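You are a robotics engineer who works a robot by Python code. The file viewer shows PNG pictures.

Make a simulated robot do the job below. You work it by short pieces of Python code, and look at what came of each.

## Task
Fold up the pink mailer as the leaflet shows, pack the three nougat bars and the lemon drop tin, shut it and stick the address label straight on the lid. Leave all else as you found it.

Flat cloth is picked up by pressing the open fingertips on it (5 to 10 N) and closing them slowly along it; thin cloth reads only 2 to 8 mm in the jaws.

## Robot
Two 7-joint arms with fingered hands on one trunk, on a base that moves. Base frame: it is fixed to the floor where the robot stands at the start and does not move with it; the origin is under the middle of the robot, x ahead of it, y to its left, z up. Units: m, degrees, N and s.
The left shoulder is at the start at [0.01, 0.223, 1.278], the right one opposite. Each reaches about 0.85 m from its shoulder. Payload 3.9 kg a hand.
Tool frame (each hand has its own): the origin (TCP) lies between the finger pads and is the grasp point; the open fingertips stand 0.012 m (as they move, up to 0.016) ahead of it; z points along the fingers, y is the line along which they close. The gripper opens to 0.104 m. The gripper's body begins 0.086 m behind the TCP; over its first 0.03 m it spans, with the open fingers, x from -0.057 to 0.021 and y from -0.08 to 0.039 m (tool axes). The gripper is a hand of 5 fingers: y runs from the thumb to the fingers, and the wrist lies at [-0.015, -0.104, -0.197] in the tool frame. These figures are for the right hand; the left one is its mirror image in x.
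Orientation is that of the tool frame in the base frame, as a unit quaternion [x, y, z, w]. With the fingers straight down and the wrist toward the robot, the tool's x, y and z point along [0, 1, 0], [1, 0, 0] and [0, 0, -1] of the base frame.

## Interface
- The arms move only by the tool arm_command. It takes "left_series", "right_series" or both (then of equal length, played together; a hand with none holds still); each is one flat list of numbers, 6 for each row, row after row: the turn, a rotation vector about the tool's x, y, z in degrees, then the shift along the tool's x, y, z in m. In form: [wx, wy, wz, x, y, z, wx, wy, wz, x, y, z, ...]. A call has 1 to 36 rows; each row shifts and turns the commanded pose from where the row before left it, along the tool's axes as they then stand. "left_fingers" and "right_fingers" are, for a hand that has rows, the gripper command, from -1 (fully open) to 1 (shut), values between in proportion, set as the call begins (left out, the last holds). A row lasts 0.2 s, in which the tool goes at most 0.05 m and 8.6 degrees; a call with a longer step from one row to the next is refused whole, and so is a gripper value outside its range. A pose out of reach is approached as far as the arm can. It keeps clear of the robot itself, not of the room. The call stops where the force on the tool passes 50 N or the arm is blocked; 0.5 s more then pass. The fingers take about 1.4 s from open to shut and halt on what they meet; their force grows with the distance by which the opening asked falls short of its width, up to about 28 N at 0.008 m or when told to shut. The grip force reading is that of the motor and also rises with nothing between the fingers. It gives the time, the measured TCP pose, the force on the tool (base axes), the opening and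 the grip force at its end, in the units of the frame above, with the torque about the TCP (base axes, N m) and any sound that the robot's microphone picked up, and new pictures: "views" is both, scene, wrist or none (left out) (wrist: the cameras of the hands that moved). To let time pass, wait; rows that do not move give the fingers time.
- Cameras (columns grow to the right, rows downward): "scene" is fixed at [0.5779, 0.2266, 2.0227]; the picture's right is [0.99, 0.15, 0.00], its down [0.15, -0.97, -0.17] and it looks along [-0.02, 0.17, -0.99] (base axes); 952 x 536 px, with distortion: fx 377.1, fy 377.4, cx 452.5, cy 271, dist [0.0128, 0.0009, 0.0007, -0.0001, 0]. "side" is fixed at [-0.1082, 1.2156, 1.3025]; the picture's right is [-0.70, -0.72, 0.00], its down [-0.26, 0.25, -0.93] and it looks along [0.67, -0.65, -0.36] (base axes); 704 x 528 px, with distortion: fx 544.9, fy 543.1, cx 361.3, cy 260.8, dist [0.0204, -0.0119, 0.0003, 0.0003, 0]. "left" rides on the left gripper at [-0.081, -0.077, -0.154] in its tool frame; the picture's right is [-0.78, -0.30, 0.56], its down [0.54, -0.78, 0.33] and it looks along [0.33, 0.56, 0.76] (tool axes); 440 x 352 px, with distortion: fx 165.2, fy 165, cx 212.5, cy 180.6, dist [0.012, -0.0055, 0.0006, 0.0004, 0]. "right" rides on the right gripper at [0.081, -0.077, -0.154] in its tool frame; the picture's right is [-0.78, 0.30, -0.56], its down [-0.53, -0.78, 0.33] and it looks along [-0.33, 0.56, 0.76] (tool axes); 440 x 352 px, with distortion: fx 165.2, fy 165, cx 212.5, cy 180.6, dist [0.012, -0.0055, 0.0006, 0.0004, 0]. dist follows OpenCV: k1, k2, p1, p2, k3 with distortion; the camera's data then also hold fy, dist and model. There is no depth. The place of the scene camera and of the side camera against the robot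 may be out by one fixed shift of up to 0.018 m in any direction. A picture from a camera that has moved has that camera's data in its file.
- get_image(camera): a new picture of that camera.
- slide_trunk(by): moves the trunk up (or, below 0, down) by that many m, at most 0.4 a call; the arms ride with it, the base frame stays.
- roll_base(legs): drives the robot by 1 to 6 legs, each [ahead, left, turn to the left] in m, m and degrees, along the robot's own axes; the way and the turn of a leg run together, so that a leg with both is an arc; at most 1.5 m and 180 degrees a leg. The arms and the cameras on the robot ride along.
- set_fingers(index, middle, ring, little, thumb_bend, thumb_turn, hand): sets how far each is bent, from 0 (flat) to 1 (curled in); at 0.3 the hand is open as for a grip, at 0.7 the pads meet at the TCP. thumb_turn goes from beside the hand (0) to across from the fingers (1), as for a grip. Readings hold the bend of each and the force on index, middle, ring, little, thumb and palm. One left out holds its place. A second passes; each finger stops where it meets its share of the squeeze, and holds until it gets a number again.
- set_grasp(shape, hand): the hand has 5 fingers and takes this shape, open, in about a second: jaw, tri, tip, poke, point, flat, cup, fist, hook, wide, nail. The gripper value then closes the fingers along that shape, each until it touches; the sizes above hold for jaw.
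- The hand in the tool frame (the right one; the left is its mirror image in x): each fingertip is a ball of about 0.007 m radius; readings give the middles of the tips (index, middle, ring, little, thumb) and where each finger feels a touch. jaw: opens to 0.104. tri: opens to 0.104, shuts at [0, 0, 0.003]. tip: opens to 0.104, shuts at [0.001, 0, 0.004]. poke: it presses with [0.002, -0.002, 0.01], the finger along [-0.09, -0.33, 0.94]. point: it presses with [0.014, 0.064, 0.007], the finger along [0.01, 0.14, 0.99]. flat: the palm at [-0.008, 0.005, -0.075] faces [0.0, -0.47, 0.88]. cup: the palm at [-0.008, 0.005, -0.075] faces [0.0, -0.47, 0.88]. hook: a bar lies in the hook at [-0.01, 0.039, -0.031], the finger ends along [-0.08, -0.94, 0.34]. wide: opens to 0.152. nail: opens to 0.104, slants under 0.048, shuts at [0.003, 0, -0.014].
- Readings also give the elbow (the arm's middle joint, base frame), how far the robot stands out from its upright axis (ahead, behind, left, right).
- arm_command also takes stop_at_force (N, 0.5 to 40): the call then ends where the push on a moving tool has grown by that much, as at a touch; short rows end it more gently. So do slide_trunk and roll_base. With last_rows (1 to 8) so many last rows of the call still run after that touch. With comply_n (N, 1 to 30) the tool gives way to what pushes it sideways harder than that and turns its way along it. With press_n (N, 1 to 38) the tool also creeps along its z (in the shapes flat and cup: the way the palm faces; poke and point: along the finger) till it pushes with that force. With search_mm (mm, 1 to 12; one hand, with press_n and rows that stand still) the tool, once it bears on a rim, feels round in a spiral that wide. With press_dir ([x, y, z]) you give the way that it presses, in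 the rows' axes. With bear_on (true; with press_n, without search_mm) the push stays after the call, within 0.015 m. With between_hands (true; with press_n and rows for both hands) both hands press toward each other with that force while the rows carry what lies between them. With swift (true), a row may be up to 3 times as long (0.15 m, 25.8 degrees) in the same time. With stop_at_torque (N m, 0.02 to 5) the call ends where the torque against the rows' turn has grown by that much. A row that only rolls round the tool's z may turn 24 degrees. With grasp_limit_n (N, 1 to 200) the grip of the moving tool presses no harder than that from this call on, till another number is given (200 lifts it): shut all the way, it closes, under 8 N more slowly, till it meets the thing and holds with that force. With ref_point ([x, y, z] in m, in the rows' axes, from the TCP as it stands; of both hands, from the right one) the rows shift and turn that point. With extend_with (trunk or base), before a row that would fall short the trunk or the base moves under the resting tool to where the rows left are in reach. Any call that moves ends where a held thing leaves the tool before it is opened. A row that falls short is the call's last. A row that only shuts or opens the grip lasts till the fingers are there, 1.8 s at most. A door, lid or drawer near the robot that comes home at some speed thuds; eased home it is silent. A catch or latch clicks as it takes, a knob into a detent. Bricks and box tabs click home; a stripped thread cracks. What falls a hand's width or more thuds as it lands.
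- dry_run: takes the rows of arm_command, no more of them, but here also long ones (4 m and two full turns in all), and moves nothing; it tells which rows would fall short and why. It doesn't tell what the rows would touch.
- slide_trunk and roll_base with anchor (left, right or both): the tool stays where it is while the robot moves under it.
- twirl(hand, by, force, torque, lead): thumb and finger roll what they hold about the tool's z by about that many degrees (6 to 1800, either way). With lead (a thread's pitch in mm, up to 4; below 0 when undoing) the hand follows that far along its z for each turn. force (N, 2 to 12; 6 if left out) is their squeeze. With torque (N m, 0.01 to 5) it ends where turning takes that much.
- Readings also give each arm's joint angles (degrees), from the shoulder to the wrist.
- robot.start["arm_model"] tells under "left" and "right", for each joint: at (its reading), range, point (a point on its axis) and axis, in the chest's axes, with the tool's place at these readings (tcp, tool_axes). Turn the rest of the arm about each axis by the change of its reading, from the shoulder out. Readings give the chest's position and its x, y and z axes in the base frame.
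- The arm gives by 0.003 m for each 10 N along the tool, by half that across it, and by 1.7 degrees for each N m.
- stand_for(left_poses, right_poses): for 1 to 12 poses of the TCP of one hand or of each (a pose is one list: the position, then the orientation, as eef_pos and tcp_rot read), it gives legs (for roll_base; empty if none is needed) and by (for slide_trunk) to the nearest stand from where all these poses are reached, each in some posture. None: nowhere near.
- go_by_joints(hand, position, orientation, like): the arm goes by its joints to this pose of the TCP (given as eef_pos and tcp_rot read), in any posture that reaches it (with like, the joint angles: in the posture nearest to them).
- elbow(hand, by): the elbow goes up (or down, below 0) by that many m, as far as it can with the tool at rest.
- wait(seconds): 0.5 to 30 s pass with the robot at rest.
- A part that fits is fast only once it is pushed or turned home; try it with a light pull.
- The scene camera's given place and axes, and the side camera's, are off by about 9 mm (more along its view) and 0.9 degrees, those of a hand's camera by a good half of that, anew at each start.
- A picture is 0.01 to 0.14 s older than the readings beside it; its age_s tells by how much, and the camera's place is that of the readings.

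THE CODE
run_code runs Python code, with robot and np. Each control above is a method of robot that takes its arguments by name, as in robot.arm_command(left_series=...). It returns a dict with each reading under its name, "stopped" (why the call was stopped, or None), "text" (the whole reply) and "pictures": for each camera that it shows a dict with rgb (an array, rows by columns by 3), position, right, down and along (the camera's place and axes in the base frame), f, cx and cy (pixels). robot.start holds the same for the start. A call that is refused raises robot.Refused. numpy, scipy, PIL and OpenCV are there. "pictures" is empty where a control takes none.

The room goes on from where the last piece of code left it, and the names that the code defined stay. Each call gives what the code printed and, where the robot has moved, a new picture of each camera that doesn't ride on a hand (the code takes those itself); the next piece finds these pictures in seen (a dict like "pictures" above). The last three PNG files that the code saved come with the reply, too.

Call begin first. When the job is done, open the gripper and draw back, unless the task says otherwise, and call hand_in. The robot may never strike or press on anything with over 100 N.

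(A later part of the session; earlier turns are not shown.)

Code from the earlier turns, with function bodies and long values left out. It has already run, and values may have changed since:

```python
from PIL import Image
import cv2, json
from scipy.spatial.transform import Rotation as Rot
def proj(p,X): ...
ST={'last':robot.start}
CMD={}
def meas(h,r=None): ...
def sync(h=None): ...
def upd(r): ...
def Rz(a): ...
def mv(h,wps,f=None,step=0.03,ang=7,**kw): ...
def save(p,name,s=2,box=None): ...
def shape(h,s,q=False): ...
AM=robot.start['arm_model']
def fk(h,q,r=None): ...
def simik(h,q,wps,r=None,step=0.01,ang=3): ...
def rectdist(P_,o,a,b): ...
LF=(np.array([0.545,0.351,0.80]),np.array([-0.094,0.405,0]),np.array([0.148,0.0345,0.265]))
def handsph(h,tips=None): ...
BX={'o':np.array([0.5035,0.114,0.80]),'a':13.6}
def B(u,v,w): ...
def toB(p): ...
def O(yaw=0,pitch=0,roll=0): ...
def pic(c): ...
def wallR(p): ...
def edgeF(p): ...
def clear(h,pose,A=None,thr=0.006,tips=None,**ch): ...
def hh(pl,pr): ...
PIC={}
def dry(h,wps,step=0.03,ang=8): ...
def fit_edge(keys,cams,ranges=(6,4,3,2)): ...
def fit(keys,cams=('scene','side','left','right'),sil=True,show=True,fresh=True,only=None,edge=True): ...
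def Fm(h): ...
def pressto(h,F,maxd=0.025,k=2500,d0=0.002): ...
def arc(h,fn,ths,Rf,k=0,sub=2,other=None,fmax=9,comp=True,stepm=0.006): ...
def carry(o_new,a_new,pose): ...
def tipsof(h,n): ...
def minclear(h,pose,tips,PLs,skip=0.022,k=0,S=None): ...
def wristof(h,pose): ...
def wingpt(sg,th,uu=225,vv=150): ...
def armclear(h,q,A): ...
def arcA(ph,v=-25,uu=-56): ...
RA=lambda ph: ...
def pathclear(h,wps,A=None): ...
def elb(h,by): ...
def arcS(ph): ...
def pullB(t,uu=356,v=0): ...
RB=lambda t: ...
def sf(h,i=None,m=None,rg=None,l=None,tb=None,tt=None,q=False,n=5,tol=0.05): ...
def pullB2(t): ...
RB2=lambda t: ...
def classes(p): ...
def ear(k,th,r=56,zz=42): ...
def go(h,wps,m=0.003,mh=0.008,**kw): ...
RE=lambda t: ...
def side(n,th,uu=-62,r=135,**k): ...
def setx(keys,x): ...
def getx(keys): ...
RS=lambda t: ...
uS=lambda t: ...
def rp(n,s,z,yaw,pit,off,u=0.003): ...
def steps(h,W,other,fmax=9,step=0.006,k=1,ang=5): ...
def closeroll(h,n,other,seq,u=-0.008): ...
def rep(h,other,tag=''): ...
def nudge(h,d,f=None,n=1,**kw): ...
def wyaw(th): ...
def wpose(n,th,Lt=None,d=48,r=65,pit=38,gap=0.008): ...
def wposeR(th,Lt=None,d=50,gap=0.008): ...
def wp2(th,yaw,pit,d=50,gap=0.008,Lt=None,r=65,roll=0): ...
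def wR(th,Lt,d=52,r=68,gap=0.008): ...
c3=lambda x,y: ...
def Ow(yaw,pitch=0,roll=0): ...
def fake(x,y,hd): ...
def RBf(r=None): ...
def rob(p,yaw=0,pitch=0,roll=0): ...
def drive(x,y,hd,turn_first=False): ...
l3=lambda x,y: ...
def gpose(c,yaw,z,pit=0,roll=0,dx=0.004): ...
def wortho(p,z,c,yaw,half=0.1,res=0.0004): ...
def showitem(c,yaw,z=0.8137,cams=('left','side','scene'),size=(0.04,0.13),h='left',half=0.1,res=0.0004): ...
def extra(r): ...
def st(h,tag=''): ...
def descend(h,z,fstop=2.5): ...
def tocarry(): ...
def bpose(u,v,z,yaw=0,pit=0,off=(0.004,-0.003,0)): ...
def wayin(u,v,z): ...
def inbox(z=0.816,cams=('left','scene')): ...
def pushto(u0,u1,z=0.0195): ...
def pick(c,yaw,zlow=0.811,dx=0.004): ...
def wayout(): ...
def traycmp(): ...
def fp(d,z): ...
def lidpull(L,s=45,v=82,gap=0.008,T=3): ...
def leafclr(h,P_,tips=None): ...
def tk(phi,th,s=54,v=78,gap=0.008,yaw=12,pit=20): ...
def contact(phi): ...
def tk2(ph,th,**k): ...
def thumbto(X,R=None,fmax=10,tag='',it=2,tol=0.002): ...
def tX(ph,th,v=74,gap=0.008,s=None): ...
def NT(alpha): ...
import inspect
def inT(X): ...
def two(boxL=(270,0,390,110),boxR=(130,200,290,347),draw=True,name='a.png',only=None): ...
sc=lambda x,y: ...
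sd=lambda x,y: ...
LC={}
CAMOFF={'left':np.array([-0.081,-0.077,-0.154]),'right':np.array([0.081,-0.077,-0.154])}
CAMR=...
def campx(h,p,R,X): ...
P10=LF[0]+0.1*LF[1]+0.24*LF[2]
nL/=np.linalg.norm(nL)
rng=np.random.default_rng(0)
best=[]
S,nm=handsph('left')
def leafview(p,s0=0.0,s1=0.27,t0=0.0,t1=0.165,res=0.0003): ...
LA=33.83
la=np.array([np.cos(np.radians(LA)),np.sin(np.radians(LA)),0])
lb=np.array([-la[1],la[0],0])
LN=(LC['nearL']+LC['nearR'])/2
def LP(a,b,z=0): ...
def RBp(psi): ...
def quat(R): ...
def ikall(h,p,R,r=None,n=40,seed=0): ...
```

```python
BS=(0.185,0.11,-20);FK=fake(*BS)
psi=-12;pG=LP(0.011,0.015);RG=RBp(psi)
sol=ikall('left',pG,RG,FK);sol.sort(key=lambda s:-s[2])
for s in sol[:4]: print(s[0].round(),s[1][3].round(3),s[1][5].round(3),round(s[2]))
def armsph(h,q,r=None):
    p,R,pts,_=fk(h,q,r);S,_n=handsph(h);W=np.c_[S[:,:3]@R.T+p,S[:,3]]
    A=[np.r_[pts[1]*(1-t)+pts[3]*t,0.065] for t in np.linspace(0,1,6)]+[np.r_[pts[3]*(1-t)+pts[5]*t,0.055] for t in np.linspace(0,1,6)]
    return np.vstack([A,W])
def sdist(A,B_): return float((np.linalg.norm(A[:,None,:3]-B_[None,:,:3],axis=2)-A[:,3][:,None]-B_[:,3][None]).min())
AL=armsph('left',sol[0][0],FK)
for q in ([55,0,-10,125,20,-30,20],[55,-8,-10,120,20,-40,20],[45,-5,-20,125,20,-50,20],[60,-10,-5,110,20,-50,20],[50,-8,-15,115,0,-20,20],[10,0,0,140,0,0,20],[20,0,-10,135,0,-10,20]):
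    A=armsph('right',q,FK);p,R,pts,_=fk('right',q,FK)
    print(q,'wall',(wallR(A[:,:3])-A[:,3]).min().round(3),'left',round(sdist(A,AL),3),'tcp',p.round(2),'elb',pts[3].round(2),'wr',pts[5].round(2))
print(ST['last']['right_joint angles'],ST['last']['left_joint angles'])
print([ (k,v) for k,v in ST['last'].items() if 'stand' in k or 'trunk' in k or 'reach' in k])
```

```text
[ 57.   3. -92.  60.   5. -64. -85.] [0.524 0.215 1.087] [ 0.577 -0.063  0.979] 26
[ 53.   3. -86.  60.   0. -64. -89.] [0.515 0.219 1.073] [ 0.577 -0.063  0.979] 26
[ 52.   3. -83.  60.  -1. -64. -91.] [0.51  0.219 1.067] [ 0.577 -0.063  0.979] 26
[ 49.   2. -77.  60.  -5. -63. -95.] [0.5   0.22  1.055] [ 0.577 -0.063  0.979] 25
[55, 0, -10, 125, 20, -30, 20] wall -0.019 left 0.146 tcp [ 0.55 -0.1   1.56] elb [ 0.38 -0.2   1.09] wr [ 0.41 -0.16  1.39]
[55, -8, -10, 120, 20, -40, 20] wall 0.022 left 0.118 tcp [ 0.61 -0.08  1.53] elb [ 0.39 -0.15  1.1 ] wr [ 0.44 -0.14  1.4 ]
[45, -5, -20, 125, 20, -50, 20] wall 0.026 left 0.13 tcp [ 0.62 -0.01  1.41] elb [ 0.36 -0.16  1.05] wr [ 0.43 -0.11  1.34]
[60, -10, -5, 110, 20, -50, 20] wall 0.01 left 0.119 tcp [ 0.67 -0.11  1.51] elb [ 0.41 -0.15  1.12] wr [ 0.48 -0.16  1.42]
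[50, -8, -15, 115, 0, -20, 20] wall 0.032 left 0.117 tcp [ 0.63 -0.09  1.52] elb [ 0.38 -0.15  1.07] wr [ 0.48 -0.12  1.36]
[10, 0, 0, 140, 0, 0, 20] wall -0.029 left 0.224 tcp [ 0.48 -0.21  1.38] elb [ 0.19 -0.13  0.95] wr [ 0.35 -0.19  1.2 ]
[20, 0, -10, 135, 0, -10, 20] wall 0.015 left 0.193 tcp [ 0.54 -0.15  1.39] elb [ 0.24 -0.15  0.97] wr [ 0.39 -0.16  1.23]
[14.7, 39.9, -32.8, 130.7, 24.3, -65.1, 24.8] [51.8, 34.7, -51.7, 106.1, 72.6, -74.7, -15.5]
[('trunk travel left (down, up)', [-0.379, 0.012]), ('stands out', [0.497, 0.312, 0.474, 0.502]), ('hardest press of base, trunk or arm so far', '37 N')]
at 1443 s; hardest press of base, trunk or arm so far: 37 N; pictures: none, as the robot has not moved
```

```python
def torsod(A,bs):
    P=(A[:,:3]-[bs[0],bs[1],0])@Rz(bs[2])
    d1=np.linalg.norm(np.maximum(np.abs(P-[-0.03,0,1.17])-[0.13,0.15,0.22],0),axis=1)
    d2=np.linalg.norm(P-[0.0,0,1.55],axis=1)-0.14
    d3=np.linalg.norm(np.maximum(np.abs(P-[-0.08,0,0.6])-[0.22,0.13,0.4],0),axis=1)
    d4=np.hypot(np.maximum(np.hypot(P[:,0],P[:,1])-0.29,0),np.maximum(P[:,2]-0.33,0))
    return np.minimum.reduce([d1,d2,d3,d4])-A[:,3]
def tabled(A):
    W=A[:,:3];return np.hypot(np.maximum(-edgeF(W),0),np.maximum(W[:,2]-0.89,0))-A[:,3]
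rng=np.random.default_rng(1);res=[]
for i in range(6000):
    q=np.array([rng.uniform(-40,80),rng.uniform(-15,20),rng.uniform(-60,30),rng.uniform(10,135),rng.uniform(-30,40),rng.uniform(-70,0),rng.uniform(-20,40)])
    A=armsph('right',q,FK)
    w=(wallR(A[3:,:3])-A[3:,3]).min();l=sdist(A,AL);t=torsod(A[5:],BS).min();tb=tabled(A).min()
    res.append((min(w,l,t+0.05,tb),round(w,3),round(l,3),round(t,3),round(tb,3),q.round(),fk('right',q,FK)[0].round(2)))
res.sort(key=lambda x:-x[0])
for x in res[:8]: print(x[1:])
print()
for x in [x for x in res if x[6][2]>1.0][:8]: print(x[1:])
```

```text
(np.float64(0.126), 0.316, np.float64(0.082), np.float64(0.39), array([-39.,  12.,   1.,  19.,  20., -16.,  10.]), array([-0.34, -0.07,  0.56]))
(np.float64(0.127), 0.316, np.float64(0.073), np.float64(0.384), array([-35.,  14., -53.,  26., -29., -56.,  -8.]), array([-0.3 , -0.2 ,  0.61]))
(np.float64(0.134), 0.316, np.float64(0.072), np.float64(0.391), array([-39.,   9.,  29.,  22.,  -7.,  -3.,  32.]), array([-0.32, -0.14,  0.54]))
(np.float64(0.12), 0.316, np.float64(0.093), np.float64(0.392), array([-39.,  14.,  -0.,  10.,  -4., -18.,  16.]), array([-0.43, -0.11,  0.63]))
(np.float64(0.119), 0.316, np.float64(0.074), np.float64(0.367), array([-30.,   9.,  28.,  10., -18., -15.,  -9.]), array([-0.33, -0.1 ,  0.55]))
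(np.float64(0.126), 0.316, np.float64(0.069), np.float64(0.375), array([-33.,  11., -14.,  18.,  21., -56.,  34.]), array([-0.35, -0.  ,  0.64]))
(np.float64(0.128), 0.316, np.float64(0.069), np.float64(0.38), array([-34.,   8.,  30.,  13.,  31., -64., -13.]), array([-0.28,  0.08,  0.67]))
(np.float64(0.134), 0.316, np.float64(0.068), np.float64(0.388), array([-38.,  11., -29.,  19.,  16., -21.,   4.]), array([-0.37, -0.03,  0.58]))

(np.float64(0.076), 0.103, np.float64(0.066), np.float64(0.115), array([ 48., -15., -30., 103., -10., -15.,  14.]), array([0.7 , 0.05, 1.45]))
(np.float64(0.074), 0.098, np.float64(0.086), np.float64(0.131), array([ 52., -15., -44., 104.,  12., -10., -13.]), array([0.62, 0.19, 1.45]))
(np.float64(0.074), 0.117, np.float64(0.036), np.float64(0.094), array([ 41., -12., -32., 116.,  39., -34.,   5.]), array([0.6 , 0.14, 1.39]))
(np.float64(0.08), 0.07, np.float64(0.034), np.float64(0.094), array([ 42., -12., -50., 130., -10.,  -7., -12.]), array([0.44, 0.16, 1.48]))
(np.float64(0.069), 0.101, np.float64(0.085), np.float64(0.129), array([ 51., -15., -18., 129.,  -6., -17.,  18.]), array([ 0.49, -0.04,  1.59]))
(np.float64(0.069), 0.106, np.float64(0.055), np.float64(0.104), array([ 45., -13., -22., 100., -14., -32.,  15.]), array([ 0.76, -0.06,  1.36]))
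(np.float64(0.067), 0.071, np.float64(0.104), np.float64(0.146), array([ 55., -15., -34.,  69.,  -0., -23., -16.]), array([0.87, 0.04, 1.24]))
(np.float64(0.067), 0.103, np.float64(0.077), np.float64(0.121), array([ 49., -14., -28., 121., -22., -39.,  28.]), array([ 0.62, -0.01,  1.49]))
at 1443 s; hardest press of base, trunk or arm so far: 37 N; pictures: none, as the robot has not moved
```

```python
WO={'left':np.array([0.015,-0.104,-0.197]),'right':np.array([-0.015,-0.104,-0.197])}
def fromwrist(h,w,R): return (np.array(w)-R@WO[h],R)
p0,R0=CMD['left'];w0=p0+R0@WO['left'];print(w0,p0)
R1=RBp(-10)
rv=Rot.from_matrix(R1@R0.T).as_rotvec();print(np.degrees(np.linalg.norm(rv)),rv/np.linalg.norm(rv))
w1=np.array([0.29,0.50,1.13])
Wl=[fromwrist('left',w0+(w1-w0)*t,Rot.from_rotvec(rv*t).as_matrix()@R0) for t in np.linspace(0,1,7)[1:]]
o=simik('left',ST['last']['left_joint angles'],Wl,step=0.03,ang=9)
for q,pts,e in o[::3]+o[-1:]: print(q.round(),pts[3].round(2),round(e,3))
for w in Wl: print(w[0].round(3),leafclr('left',w),hh(w,CMD['right']),clear('left',w,thr=0.03))
```

```text
[0.3951 0.4778 1.1968] [0.4185 0.3753 0.9998]
139.30059879511109 [ 0.5823 -0.4793 -0.6567]
[ 52.  36. -53. 107.  71. -75. -21.] [0.21 0.7  1.11] 0.0
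[ 53.  40. -59. 111.  65. -76. -38.] [0.2  0.72 1.12] 0.0
[ 55.  44. -64. 115.  56. -76. -54.] [0.19 0.74 1.13] 0.0
[ 57.  47. -70. 118.  46. -74. -69.] [0.18 0.75 1.14] 0.0
[ 58.  50. -76. 121.  35. -71. -83.] [0.18 0.76 1.15] 0.0
[ 60.  52. -81. 124.  23. -66. -97.] [0.17 0.77 1.16] 0.0
[  61.   54.  -84.  125.   15.  -62. -106.] [0.16 0.77 1.17] 0.0
[0.419 0.419 0.975] 0.17064109847541234 0.127 {}
[0.431 0.458 0.964] 0.15948490512277874 0.17 {}
[0.449 0.486 0.967] 0.13439561601894806 0.194 {}
[0.468 0.5   0.981] 0.11132992884661118 0.206 {}
[0.483 0.498 1.003] 0.09634015010405039 0.214 {}
[0.487 0.481 1.026] 0.09323655067923917 0.217 {}
at 1443 s; hardest press of base, trunk or arm so far: 37 N; pictures: none, as the robot has not moved
```

```python
print(dry('left',Wl))
r=mv('left',Wl,step=0.03,ang=7)
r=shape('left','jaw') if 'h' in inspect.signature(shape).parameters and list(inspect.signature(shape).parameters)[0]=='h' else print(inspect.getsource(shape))
print(ST['last']['left_elbow'],ST['last']['left_joint angles'])
```

```text
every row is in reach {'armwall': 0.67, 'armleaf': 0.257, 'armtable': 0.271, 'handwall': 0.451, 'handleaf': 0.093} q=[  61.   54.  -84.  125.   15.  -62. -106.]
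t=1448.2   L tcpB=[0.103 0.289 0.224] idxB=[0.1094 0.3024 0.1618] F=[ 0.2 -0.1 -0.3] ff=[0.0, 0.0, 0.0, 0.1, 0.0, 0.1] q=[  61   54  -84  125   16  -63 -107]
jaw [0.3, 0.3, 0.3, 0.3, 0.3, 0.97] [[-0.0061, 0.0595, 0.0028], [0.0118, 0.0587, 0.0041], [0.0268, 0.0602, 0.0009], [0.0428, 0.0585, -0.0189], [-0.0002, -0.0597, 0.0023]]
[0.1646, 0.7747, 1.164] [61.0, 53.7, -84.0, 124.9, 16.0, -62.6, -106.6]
at 1450 s; hardest press of base, trunk or arm so far: 37 N; pictures: scene, side
```

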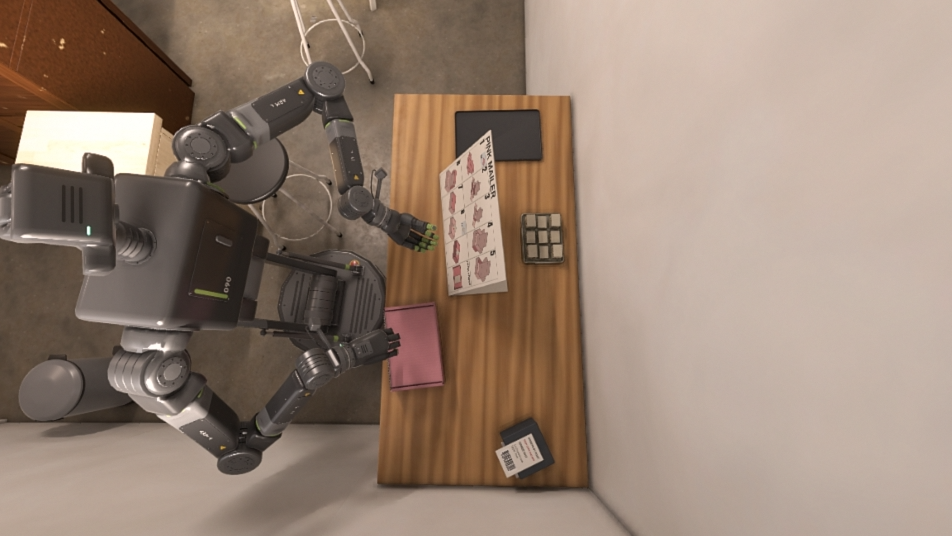

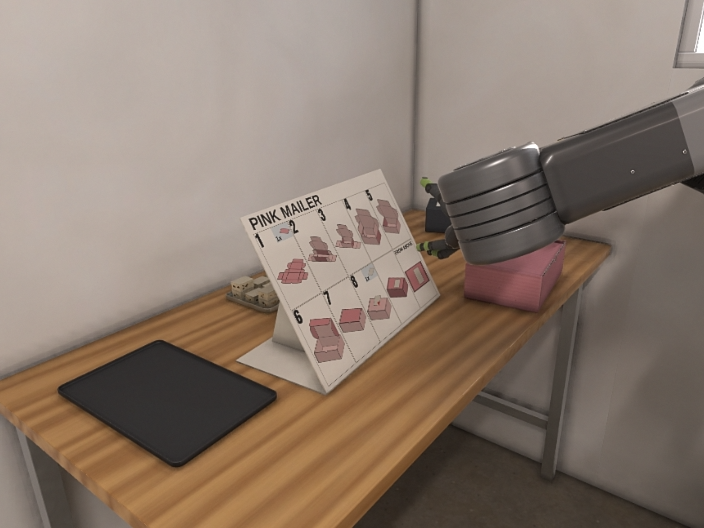

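```python
PIC['left']=pic('left');Image.fromarray(leafview(PIC['left'],-0.01)).save('a.png')
r=mv('right',[(B(-0.04,0.04,0.26),O(15,35))],step=0.025)
qP=np.array([46,-11,-28,112,5,-25,10.])
q0=np.array(ST['last']['right_joint angles']);ALn=armsph('left',ST['last']['left_joint angles'])
bs0=(*RBf()[0][:2],RBf()[1])
for t in np.linspace(0,1,6):
    A=armsph('right',q0+(qP-q0)*t);print(round(t,1),(wallR(A[:,:3])-A[:,3]).min().round(3),round(sdist(A,ALn),3),torsod(A[5:],bs0).min().round(3),fk('right',q0+(qP-q0)*t)[0].round(2))
pP,RP,_,_=fk('right',qP)
try:
    r=upd(robot.go_by_joints(hand='right',position=pP.tolist(),orientation=quat(RP),like=qP.tolist()));sync();print(r['right_joint angles'],r['stopped'],extra(r))
except robot.Refused as e: print(e)
```

```text
t=1451.4   R tcpB=[-0.04  0.04  0.26] idxB=[-0.0298  0.0498  0.2631] F=[ 0.6 -0.1 -0.5] ff=[0.0, 0.0, 0.1, 0.0, 0.0, 0.0] q=[ 13  39 -26 139  18 -56  28] elw=0.16
0.0 0.091 0.222 0.108 [0.42 0.2  1.06]
0.2 0.136 0.206 0.114 [0.46 0.24 1.12]
0.4 0.184 0.182 0.112 [0.49 0.29 1.19]
0.6 0.236 0.164 0.087 [0.5  0.33 1.27]
0.8 0.29 0.158 0.063 [0.49 0.37 1.35]
1.0 0.295 0.169 0.067 [0.47 0.41 1.44]
[132.0, 14.6, -126.0, 112.6, -30.4, -78.7, 147.3] None []
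at 1457 s; hardest press of base, trunk or arm so far: 37 N; pictures: scene, side, a.png
```

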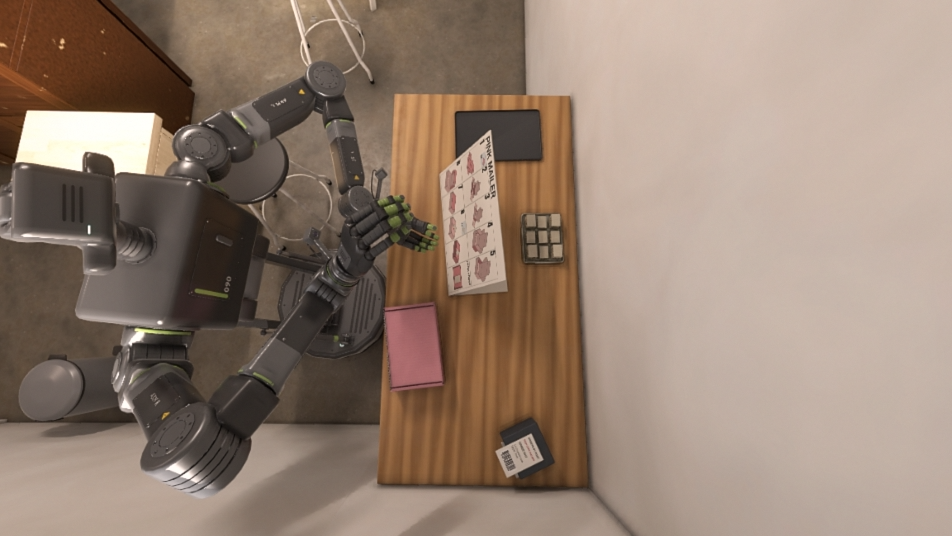

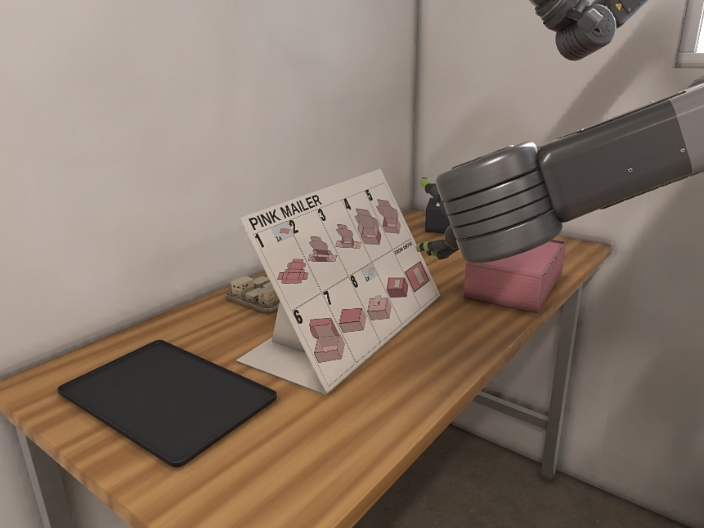

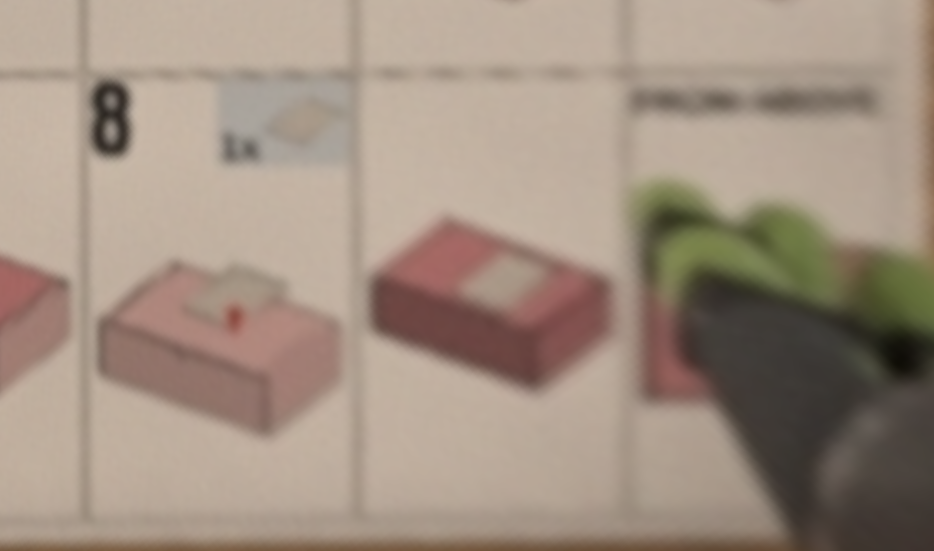

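```python
qn=np.array(ST['last']['right_joint angles']);print(ST['last']['right_elbow'],ST['last']['stands out'],ST['last']['hardest press of base, trunk or arm so far'])
for bs in ((0.19,0.135,-22),(0.19,0.135,-10),(0.2,0.12,0),(0.19,0.15,-30)):
    F_=fake(*bs);A=armsph('right',qn,F_);print(bs,(wallR(A[:,:3])-A[:,3]).min().round(3),fk('right',qn,F_)[2][3].round(3))
```

```text
[0.2649, 0.0129, 1.4705] [0.519, 0.311, 0.541, 0.358] 37 N
(0.19, 0.135, -22) -0.045 [ 0.316 -0.234  1.473]
(0.19, 0.135, -10) -0.022 [ 0.39  -0.2    1.473]
(0.2, 0.12, 0) -0.007 [ 0.455 -0.175  1.473]
(0.19, 0.15, -30) -0.036 [ 0.264 -0.233  1.473]
at 1457 s; hardest press of base, trunk or arm so far: 37 N; pictures: none, as the robot has not moved
```

```python
for by in (-0.15,-0.15,-0.12):
    try: r=elb('right',by)
    except robot.Refused as e: print(e);break
qn=np.array(ST['last']['right_joint angles'])
for bs in ((0.19,0.135,-22),(0.19,0.135,-10),(0.2,0.12,0),(0.19,0.15,-30)):
    F_=fake(*bs);A=armsph('right',qn,F_);print(bs,(wallR(A[:,:3])-A[:,3]).min().round(3),fk('right',qn,F_)[2][3].round(3))
print(r['text'][:600])
```

```text
t=1458.1   R tcpB=[0.065 0.223 0.636] idxB=[0.0651 0.2307 0.6476] F=[-0.5 -1.1 -0.1] ff=[0.0, 0.1, 0.1, 0.0, 0.0, 0.1] q=[100  25 -91 113 -40 -59 117] elw=0.22
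   elbow [0.3215, -0.0344, 1.3208]
t=1459.6   R tcpB=[0.065 0.223 0.636] idxB=[0.065  0.2311 0.6473] F=[-0.1 -1.  -0.1] ff=[0.0, 0.1, 0.0, 0.1, 0.1, 0.0] q=[ 70  16 -57 113 -36 -38  84] elw=0.26
   elbow [0.3212, 0.0076, 1.1646]
t=1461.2   R tcpB=[0.064 0.224 0.637] idxB=[0.0636 0.232  0.6483] F=[ 0.9 -0.5  0.3] ff=[0.1, 0.0, 0.1, 0.0, 0.0, 0.0] q=[ 47  -8 -29 113   2 -26  16] elw=0.40
   elbow [0.2611, 0.1372, 1.0604]
(0.19, 0.135, -22) 0.061 [ 0.365 -0.119  1.061]
(0.19, 0.135, -10) 0.096 [ 0.414 -0.077  1.061]
(0.2, 0.12, 0) 0.096 [ 0.458 -0.05   1.061]
(0.19, 0.15, -30) 0.06 [ 0.328 -0.126  1.061]
time: 1461.2
left_eef_pos: [0.4884, 0.4842, 1.0246]
left_tcp_rot: [-0.455, 0.544, -0.54, 0.453]
left_ft_force: [-0.1, 0.2, -0.1]
left_moment: [-0.02, -0.01, 0.0]
left_finger_gap: 0.1039
left_gripper_force: 0.1
left_shape: jaw
left_bend: [0.3, 0.3, 0.3, 0.3, 0.3, 0.97]
left_finger forces: [0.0, 0.0, 0.0, 0.1, 0.1, 0.0]
left_fingertips: [[-0.0061, 0.0595, 0.0028], [0.0118, 0.0587, 0.0041], [0.0268, 0.0602, 0.0009], [0.0428, 0.0585, -0.0189], [-0.0002, -0.0597, 0.0023]]
left_joint angles: [61.7, 53.5, -84.8, 125.0, 16.0, -62.8, -106.2]
left_elbow: [0.1656, 0.7747, 1.168]
right_eef_pos: [0.4664, 0
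at 1461 s; hardest press of base, trunk or arm so far: 37 N; pictures: scene, side
```

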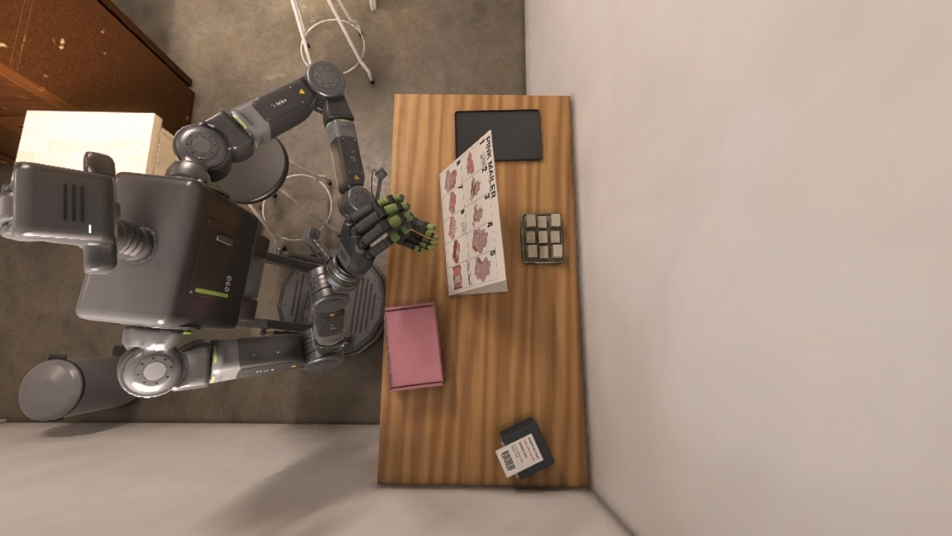

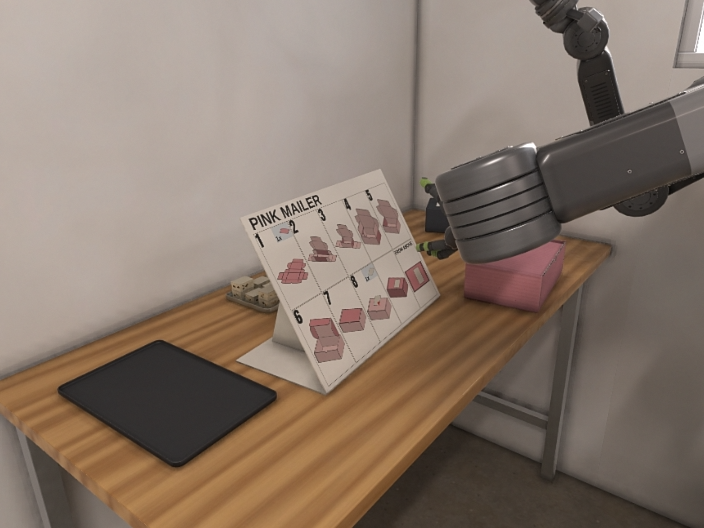

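```python
o_,hd_=RBf()
pc=o_+Rz(hd_)@[0.49,0.11,1.03];Rc=RBp(hd_-2)
o=simik('left',ST['last']['left_joint angles'],[(pc,Rc)]);qc=o[-1][0];print(qc.round(),sdist(armsph('left',qc),armsph('right',qn)))
r=mv('left',[(pc,Rc),(None,None,2)],f=0.3,step=0.02)
qc=np.array(r['left_joint angles']);qn=np.array(r['right_joint angles'])
def boxd(A):
    Wb=(A[:,:3]-BX['o'])@Rz(BX['a']);return np.linalg.norm(np.maximum(np.abs(Wb-[0,0,0.04])-[0.078,0.122,0.04],0),axis=1)-A[:,3]
def chk(bs,ql,qr):
    F_=fake(*bs);A=armsph('left',ql,F_);Br=armsph('right',qr,F_);C=np.vstack([A,Br])
    return dict(wall=round(float((wallR(C[:,:3])-C[:,3]).min()),3),leaf=round(float((rectdist(C[:,:3],*LF)-C[:,3]).min()),3),box=round(float(boxd(C).min()),3),arms=round(sdist(A[3:],Br[3:]),3))
for bs in ((o_[0],o_[1],hd_),(0.03,0.2,3),(0.05,0.12,3),(0.05,0.12,-18),(0.12,0.12,-18),(0.19,0.12,-18)): print(bs,chk(bs,qc,qn))
F_=fake(0.19,0.12,-18);psi=-12
o=simik('left',qc,[(LP(0.011,0.015,0.08)-0.07*RBp(psi)[:,2],RBp(psi)),(LP(0.011,0.015)-0.05*RBp(psi)[:,2],RBp(psi)),(LP(0.011,0.015),RBp(psi))],F_)
for q,pts,e in o[::5]+o[-1:]: print(q.round(),round(e,4),chk((0.19,0.12,-18),q,qn))
```

```text
[ 60.  37. -85. 125.  10. -87. -96.] 0.1019634041541686
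t=1463.5   L tcpB=[0.074 0.236 0.23 ] idxB=[0.0794 0.2408 0.2041] F=[ 0.1  0.  -0. ] ff=[0.1, 0.0, 0.0, 0.1, 0.0, 0.0] q=[ 60  36 -84 124  10 -88 -96]
(np.float64(-0.0121), np.float64(0.2895), 3.1) {'wall': 0.293, 'leaf': 0.147, 'box': 0.131, 'arms': 0.098}
(0.03, 0.2, 3) {'wall': 0.199, 'leaf': 0.129, 'box': 0.091, 'arms': 0.098}
(0.05, 0.12, 3) {'wall': 0.117, 'leaf': 0.155, 'box': 0.09, 'arms': 0.098}
(0.05, 0.12, -18) {'wall': 0.078, 'leaf': 0.201, 'box': 0.09, 'arms': 0.098}
(0.12, 0.12, -18) {'wall': 0.067, 'leaf': 0.142, 'box': 0.091, 'arms': 0.098}
(0.19, 0.12, -18) {'wall': 0.057, 'leaf': 0.083, 'box': 0.115, 'arms': 0.098}
[ 60.  34. -85. 123.   9. -88. -96.] 0.0 {'wall': 0.057, 'leaf': 0.082, 'box': 0.113, 'arms': 0.091}
[ 59.  25. -86. 113.   7. -89. -94.] 0.0 {'wall': 0.057, 'leaf': 0.082, 'box': 0.112, 'arms': 0.06}
[ 58.  16. -86. 101.   5. -88. -92.] 0.0 {'wall': 0.057, 'leaf': 0.095, 'box': 0.117, 'arms': 0.034}
[ 57.   7. -87.  88.   4. -85. -90.] 0.0 {'wall': 0.057, 'leaf': 0.125, 'box': 0.138, 'arms': 0.02}
[ 54.   4. -88.  78.   2. -79. -88.] 0.0 {'wall': 0.057, 'leaf': 0.137, 'box': 0.105, 'arms': 0.037}
[ 52.   2. -90.  69.  -1. -71. -86.] 0.0 {'wall': 0.057, 'leaf': 0.146, 'box': 0.067, 'arms': 0.06}
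[ 55.  -2. -89.  56.   2. -62. -89.] 0.0 {'wall': 0.054, 'leaf': 0.166, 'box': 0.086, 'arms': 0.099}
[ 55.  -2. -89.  56.   2. -62. -89.] 0.0 {'wall': 0.054, 'leaf': 0.166, 'box': 0.086, 'arms': 0.099}
at 1463 s; hardest press of base, trunk or arm so far: 37 N; pictures: scene, side
```

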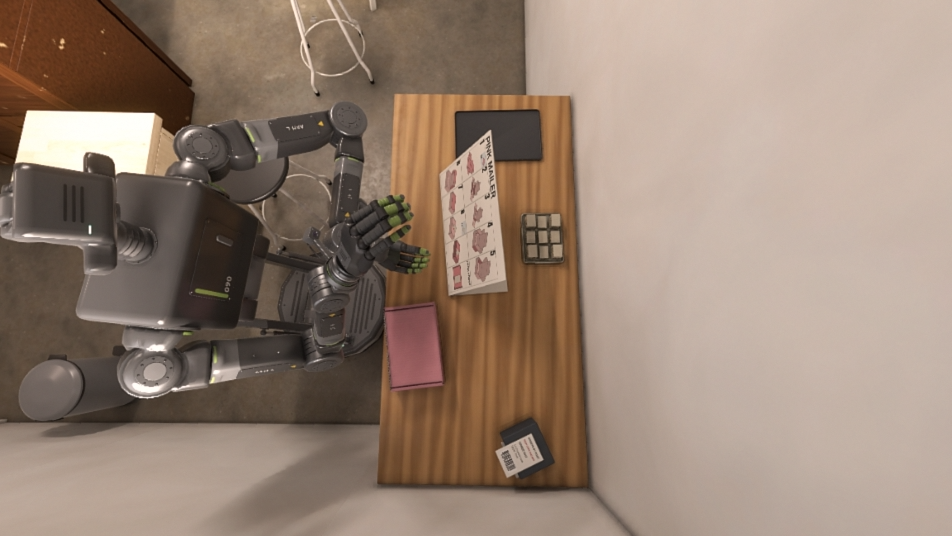

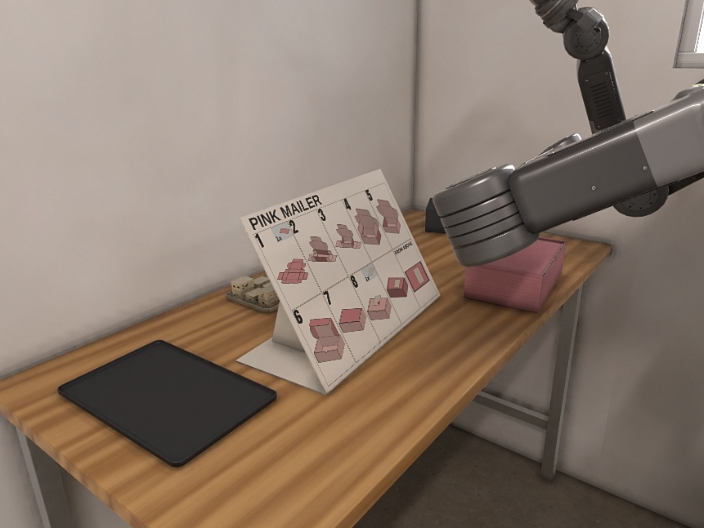

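```python
r=drive(0.05,0.14,-17)
print(r['stands out'],r['right_joint angles'],chk((*RBf()[0][:2],RBf()[1]),r['left_joint angles'],r['right_joint angles']))
r=drive(0.14,0.128,-17)
print(r['stands out'],r['right_joint angles'],chk((*RBf()[0][:2],RBf()[1]),r['left_joint angles'],r['right_joint angles']))
```

```text
[0.0535, 0.1398, -17.4] None ['hardest press of base, trunk or arm so far: 37 N', 'stops so far: 1']
[0.508, 0.311, 0.466, 0.284] [47.4, -8.3, -29.4, 112.6, 1.4, -25.5, 16.2] {'wall': 0.098, 'leaf': 0.196, 'box': 0.09, 'arms': 0.098}
[0.1384, 0.1313, -17.2] None ['hardest press of base, trunk or arm so far: 37 N', 'stops so far: 1']
[0.507, 0.311, 0.466, 0.284] [47.4, -8.3, -29.4, 112.8, 1.3, -25.6, 16.2] {'wall': 0.078, 'leaf': 0.127, 'box': 0.093, 'arms': 0.099}
at 1468 s; hardest press of base, trunk or arm so far: 37 N; pictures: scene, side
```

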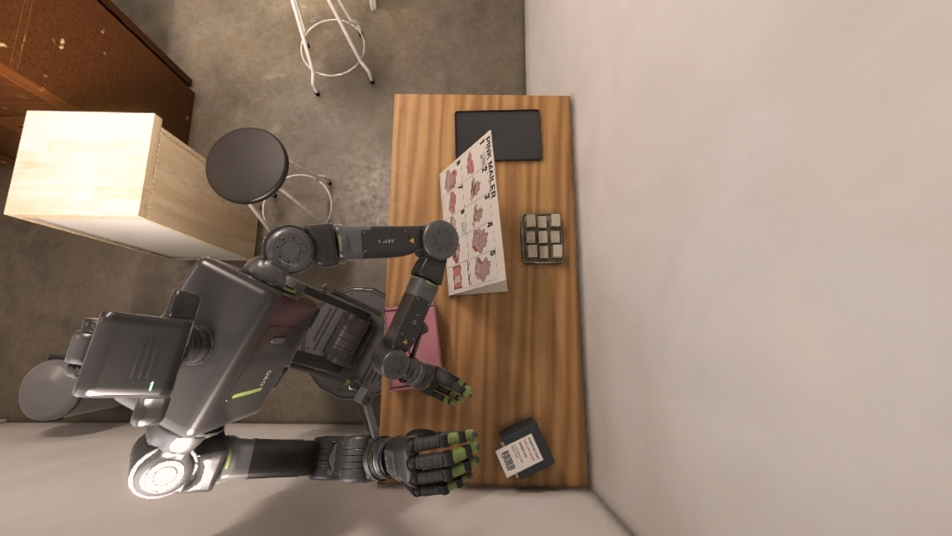

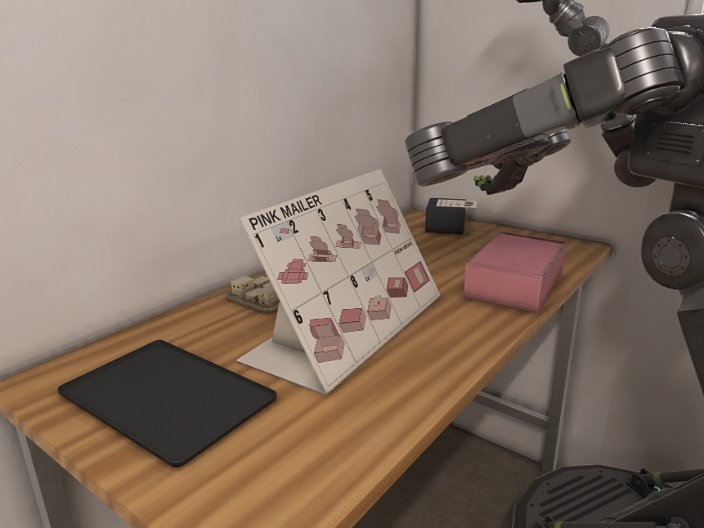

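```python
r=drive(0.195,0.125,-17)
bs=(*RBf()[0][:2],RBf()[1]);qn=r['right_joint angles']
print(chk(bs,r['left_joint angles'],qn), CMD['left'][0])
psi=-14;RG=RBp(psi)
Wl=[(np.array([0.75,0.04,0.985]),RBp(-20)),(LP(0.011,0.015,0.06)-0.04*RG[:,2]+[0,0.03,0],RG)]
o=simik('left',r['left_joint angles'],Wl)
for q,pts,e in o[::4]+o[-1:]: print(q.round(),round(e,4),chk(bs,q,qn))
print(dry('left',Wl))
```

```text
[0.1995, 0.121, -17.3] None ['hardest press of base, trunk or arm so far: 37 N', 'stops so far: 1']
{'wall': 0.058, 'leaf': 0.077, 'box': 0.119, 'arms': 0.099} [0.6968 0.0838 1.0274]
[ 60.  36. -85. 123.  10. -86. -96.] 0.0 {'wall': 0.058, 'leaf': 0.076, 'box': 0.12, 'arms': 0.098}
[ 59.  33. -85. 115.   9. -81. -97.] 0.0 {'wall': 0.058, 'leaf': 0.075, 'box': 0.124, 'arms': 0.099}
[ 59.  30. -85. 106.   9. -75. -98.] 0.0 {'wall': 0.058, 'leaf': 0.075, 'box': 0.129, 'arms': 0.106}
[ 58.  22. -86. 100.   6. -77. -95.] 0.0 {'wall': 0.058, 'leaf': 0.077, 'box': 0.12, 'arms': 0.081}
[ 57.  15. -87.  92.   4. -78. -93.] 0.0 {'wall': 0.058, 'leaf': 0.09, 'box': 0.121, 'arms': 0.063}
[ 56.   9. -87.  85.   3. -79. -92.] 0.0 {'wall': 0.058, 'leaf': 0.109, 'box': 0.119, 'arms': 0.048}
every row is in reach {'armwall': 0.158, 'armleaf': 0.089, 'armtable': 0.194, 'handwall': 0.1, 'handleaf': 0.185} q=[ 56.   9. -87.  85.   3. -79. -92.]
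at 1469 s; hardest press of base, trunk or arm so far: 37 N; pictures: scene, side
```

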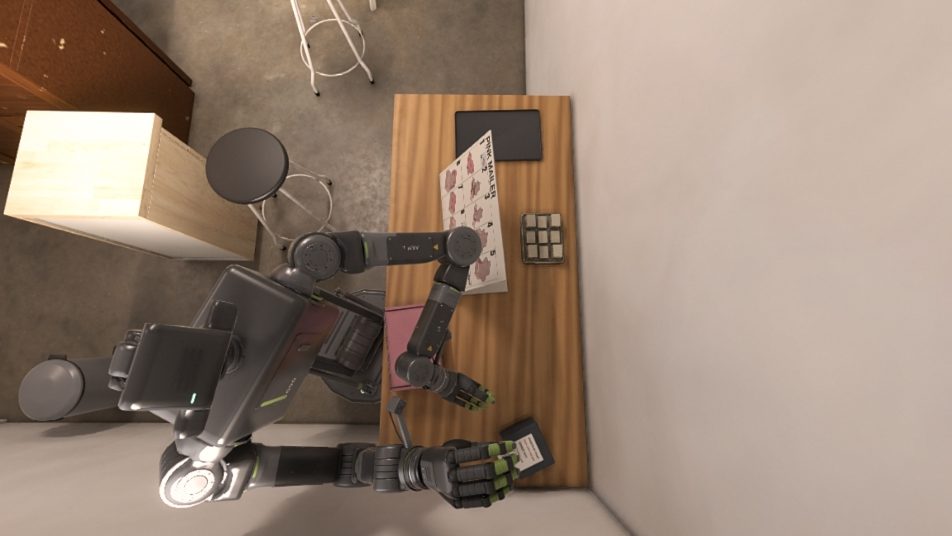

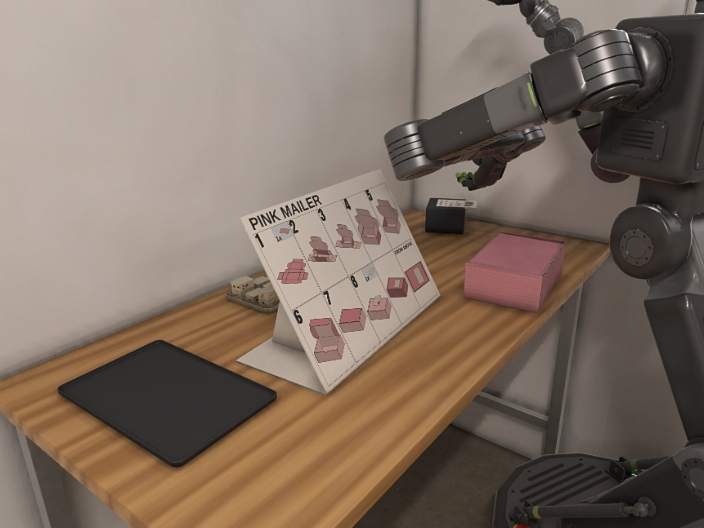

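```python
r=mv('left',[(np.array([0.755,0.05,0.975]),RBp(-22)),(None,None,2)],step=0.015)
print(chk(bs,r['left_joint angles'],r['right_joint angles']))
V1=pic('left')
r=mv('left',[(LP(0.011,0.015,0.085)+[-0.01,0.03,0],RG),(None,None,2)],step=0.015)
print(chk(bs,r['left_joint angles'],r['right_joint angles']))
V2=pic('left')
def lover(p,s=2,box=None,pts=None):
    box=box or (0,0,p['rgb'].shape[1],p['rgb'].shape[0])
    im=cv2.resize(np.asarray(p['rgb'])[box[1]:box[3],box[0]:box[2]].astype(np.uint8),None,fx=s,fy=s,interpolation=cv2.INTER_CUBIC)
    for X in (pts if pts is not None else [LC[k] for k in ('farL','farR','nearR','nearL','blkFarL','blkNearL','blkNearR','botNearL')]):
        uv=(proj(p,X)[0]-box[:2]+0.5)*s-0.5
        cv2.circle(im,tuple(int(round(v)) for v in uv),2,(0,255,255),-1)
    return im
Image.fromarray(np.hstack([lover(V1),lover(V2)])).save('a.png')
```

```text
t=1471.0   L tcpB=[ 0.239 -0.2    0.177] idxB=[ 0.2458 -0.1976  0.1518] F=[ 0.4 -0.3  0.3] ff=[0.0, 0.1, 0.0, 0.0, 0.0, 0.0] q=[ 59  32 -86 107   8 -71 -99]
{'wall': 0.058, 'leaf': 0.075, 'box': 0.122, 'arms': 0.123}
t=1473.2   L tcpB=[ 0.224 -0.31   0.16 ] idxB=[ 0.2303 -0.3068  0.1344] F=[ 0.  -0.2  0.1] ff=[0.0, 0.0, 0.1, 0.0, 0.0, 0.1] q=[ 59   7 -85  80   7 -76 -95]
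{'wall': 0.059, 'leaf': 0.119, 'box': 0.147, 'arms': 0.056}
at 1473 s; hardest press of base, trunk or arm so far: 37 N; pictures: scene, side, a.png
```

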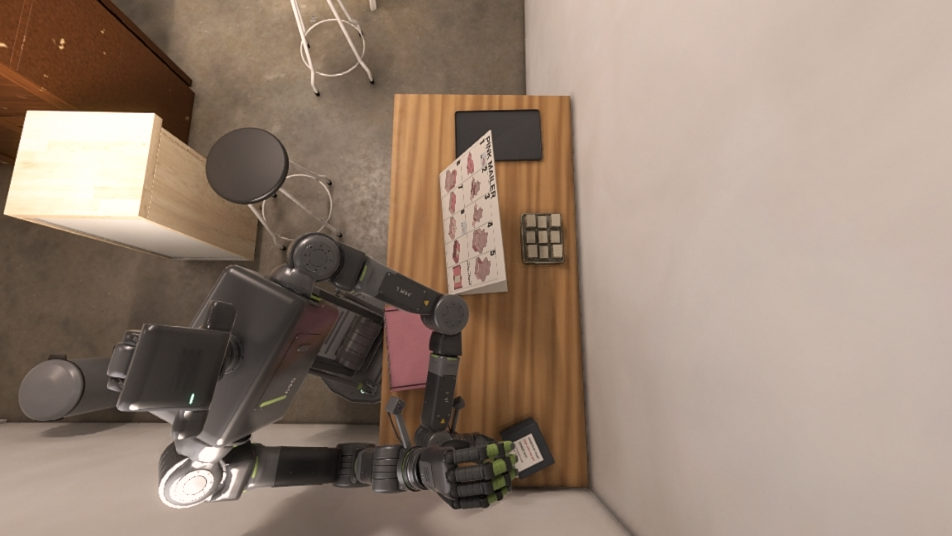

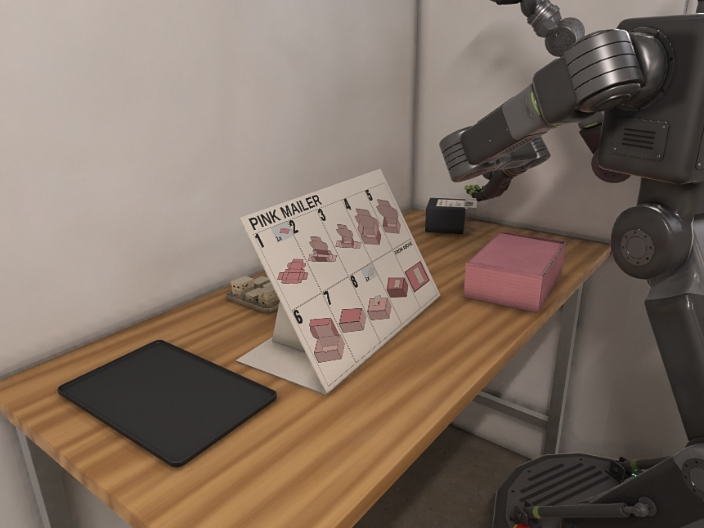

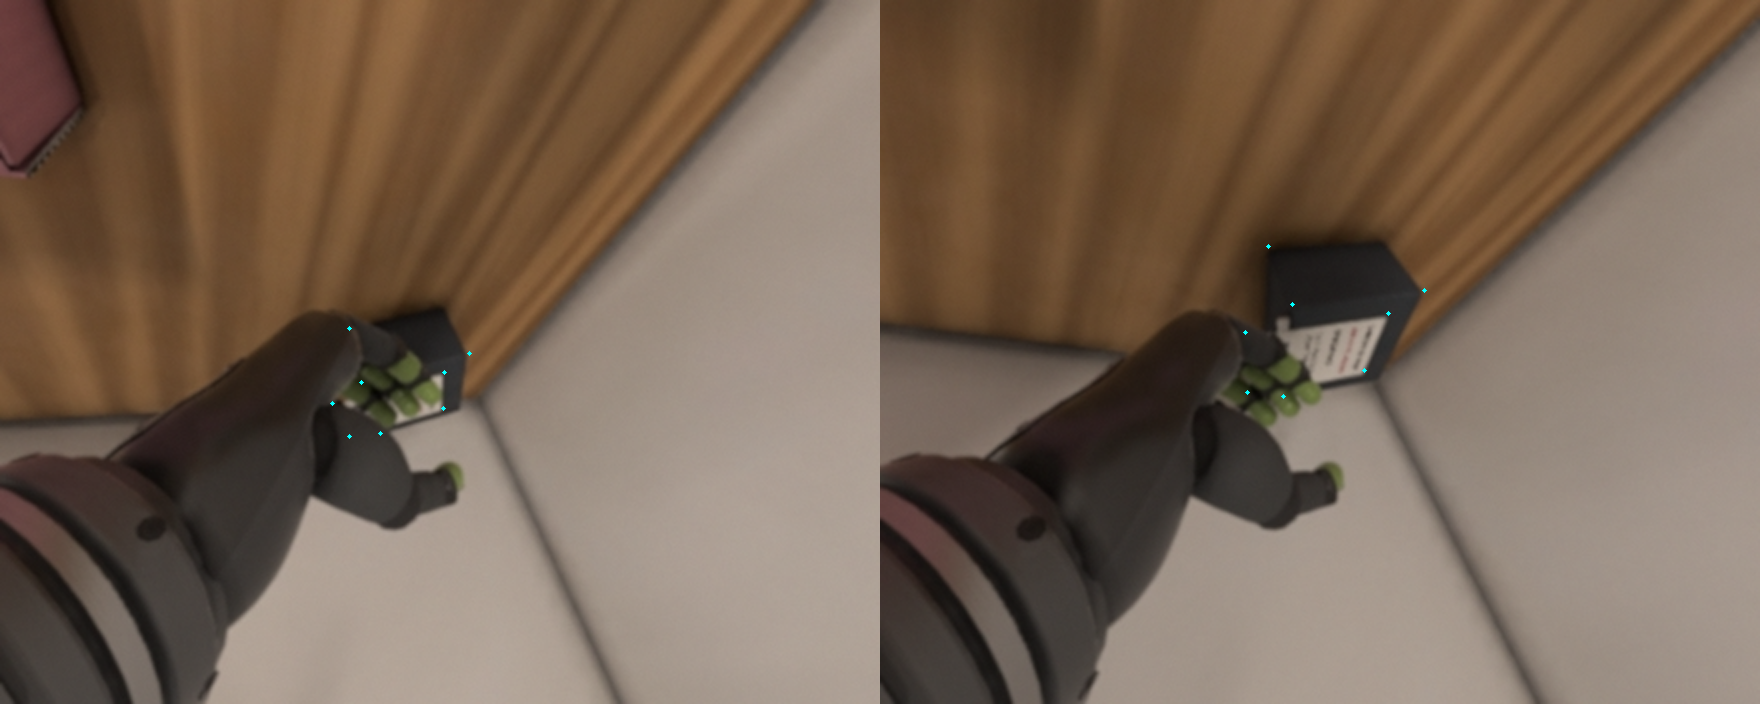

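```python
def dispd(h,pose):
    S,nm=handsph(h);W=S[:,:3]@pose[1].T+pose[0];P=np.c_[(W-LN)@la,(W-LN)@lb,W[:,2]]
    d=np.linalg.norm(np.maximum(np.abs(P-[0.0885,0,0.837])-[0.0555,0.0595,0.037],0),axis=1)-S[:,3]
    dl=np.linalg.norm(np.maximum(np.abs(P-[0.058,0,0.875])-[0.058,0.0384,0.0],0),axis=1)-S[:,3]
    return dict(block=round(float(d.min()),4),label=round(float(dl.min()),4),table=round(float((W[:,2]-S[:,3]).min()-0.8),4),wall=round(float((wallR(W)-S[:,3]).min()),3))
pre=LP(0.011,0.017)-0.045*RG[:,2]+[0,0.012,0]
r=mv('left',[(pre+[0,0,0.07],RG),(None,None,2)],f=0.42,step=0.012)
print(chk(bs,r['left_joint angles'],r['right_joint angles']),dispd('left',(pre,RG)))
r=mv('left',[(pre+[0,0,0.025],RG),(None,None,2)],step=0.008,stop_at_force=4)
V3=pic('left')
r=mv('left',[(pre+[0,0,0.002],RG),(None,None,2)],step=0.005,stop_at_force=3)
print(chk(bs,r['left_joint angles'],r['right_joint angles']),dispd('left',meas('left')),r['left_fingertips'])
V4=pic('left')
bx=(160,140,330,290)
Image.fromarray(np.hstack([lover(V3,5,bx),lover(V4,5,bx)])).save('a.png')
PIC['side']=pic('side');save(PIC['side'],'b.png',8,(410,160,530,250))
```

```text
t=1474.6   L tcpB=[ 0.187 -0.304  0.144] idxB=[ 0.1937 -0.3012  0.1223] F=[-0.2  0.1  0.1] ff=[0.0, 0.0, 0.0, 0.1, 0.1, 0.0] q=[ 56   7 -87  84   3 -80 -92]
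{'wall': 0.058, 'leaf': 0.12, 'box': 0.13, 'arms': 0.032} {'block': 0.0311, 'label': 0.0236, 'table': 0.0127, 'wall': 0.085}
t=1477.7   L tcpB=[ 0.187 -0.304  0.1  ] idxB=[ 0.1939 -0.3006  0.0774] F=[ 0.1 -0.  -0.1] ff=[0.1, 0.1, 0.0, 0.0, 0.1, 0.0] q=[ 53   5 -89  77   0 -74 -89]
t=1479.3   L tcpB=[ 0.188 -0.304  0.078] idxB=[ 0.1947 -0.301   0.0561] F=[ 0.  -0.3  0.3] ff=[0.0, 0.0, 0.0, 0.0, 0.0, 0.1] q=[ 52   4 -90  74  -2 -72 -87]
{'wall': 0.058, 'leaf': 0.127, 'box': 0.067, 'arms': 0.056} {'block': 0.0298, 'label': 0.0203, 'table': 0.0158, 'wall': 0.086} [[-0.0062, 0.0222, 0.0043], [0.0111, 0.0217, 0.0039], [0.0265, 0.0229, 0.0006], [0.0428, 0.0255, -0.0121], [-0.0004, -0.0231, 0.0039]]
at 1479 s; hardest press of base, trunk or arm so far: 37 N; pictures: scene, side, a.png, b.png
```

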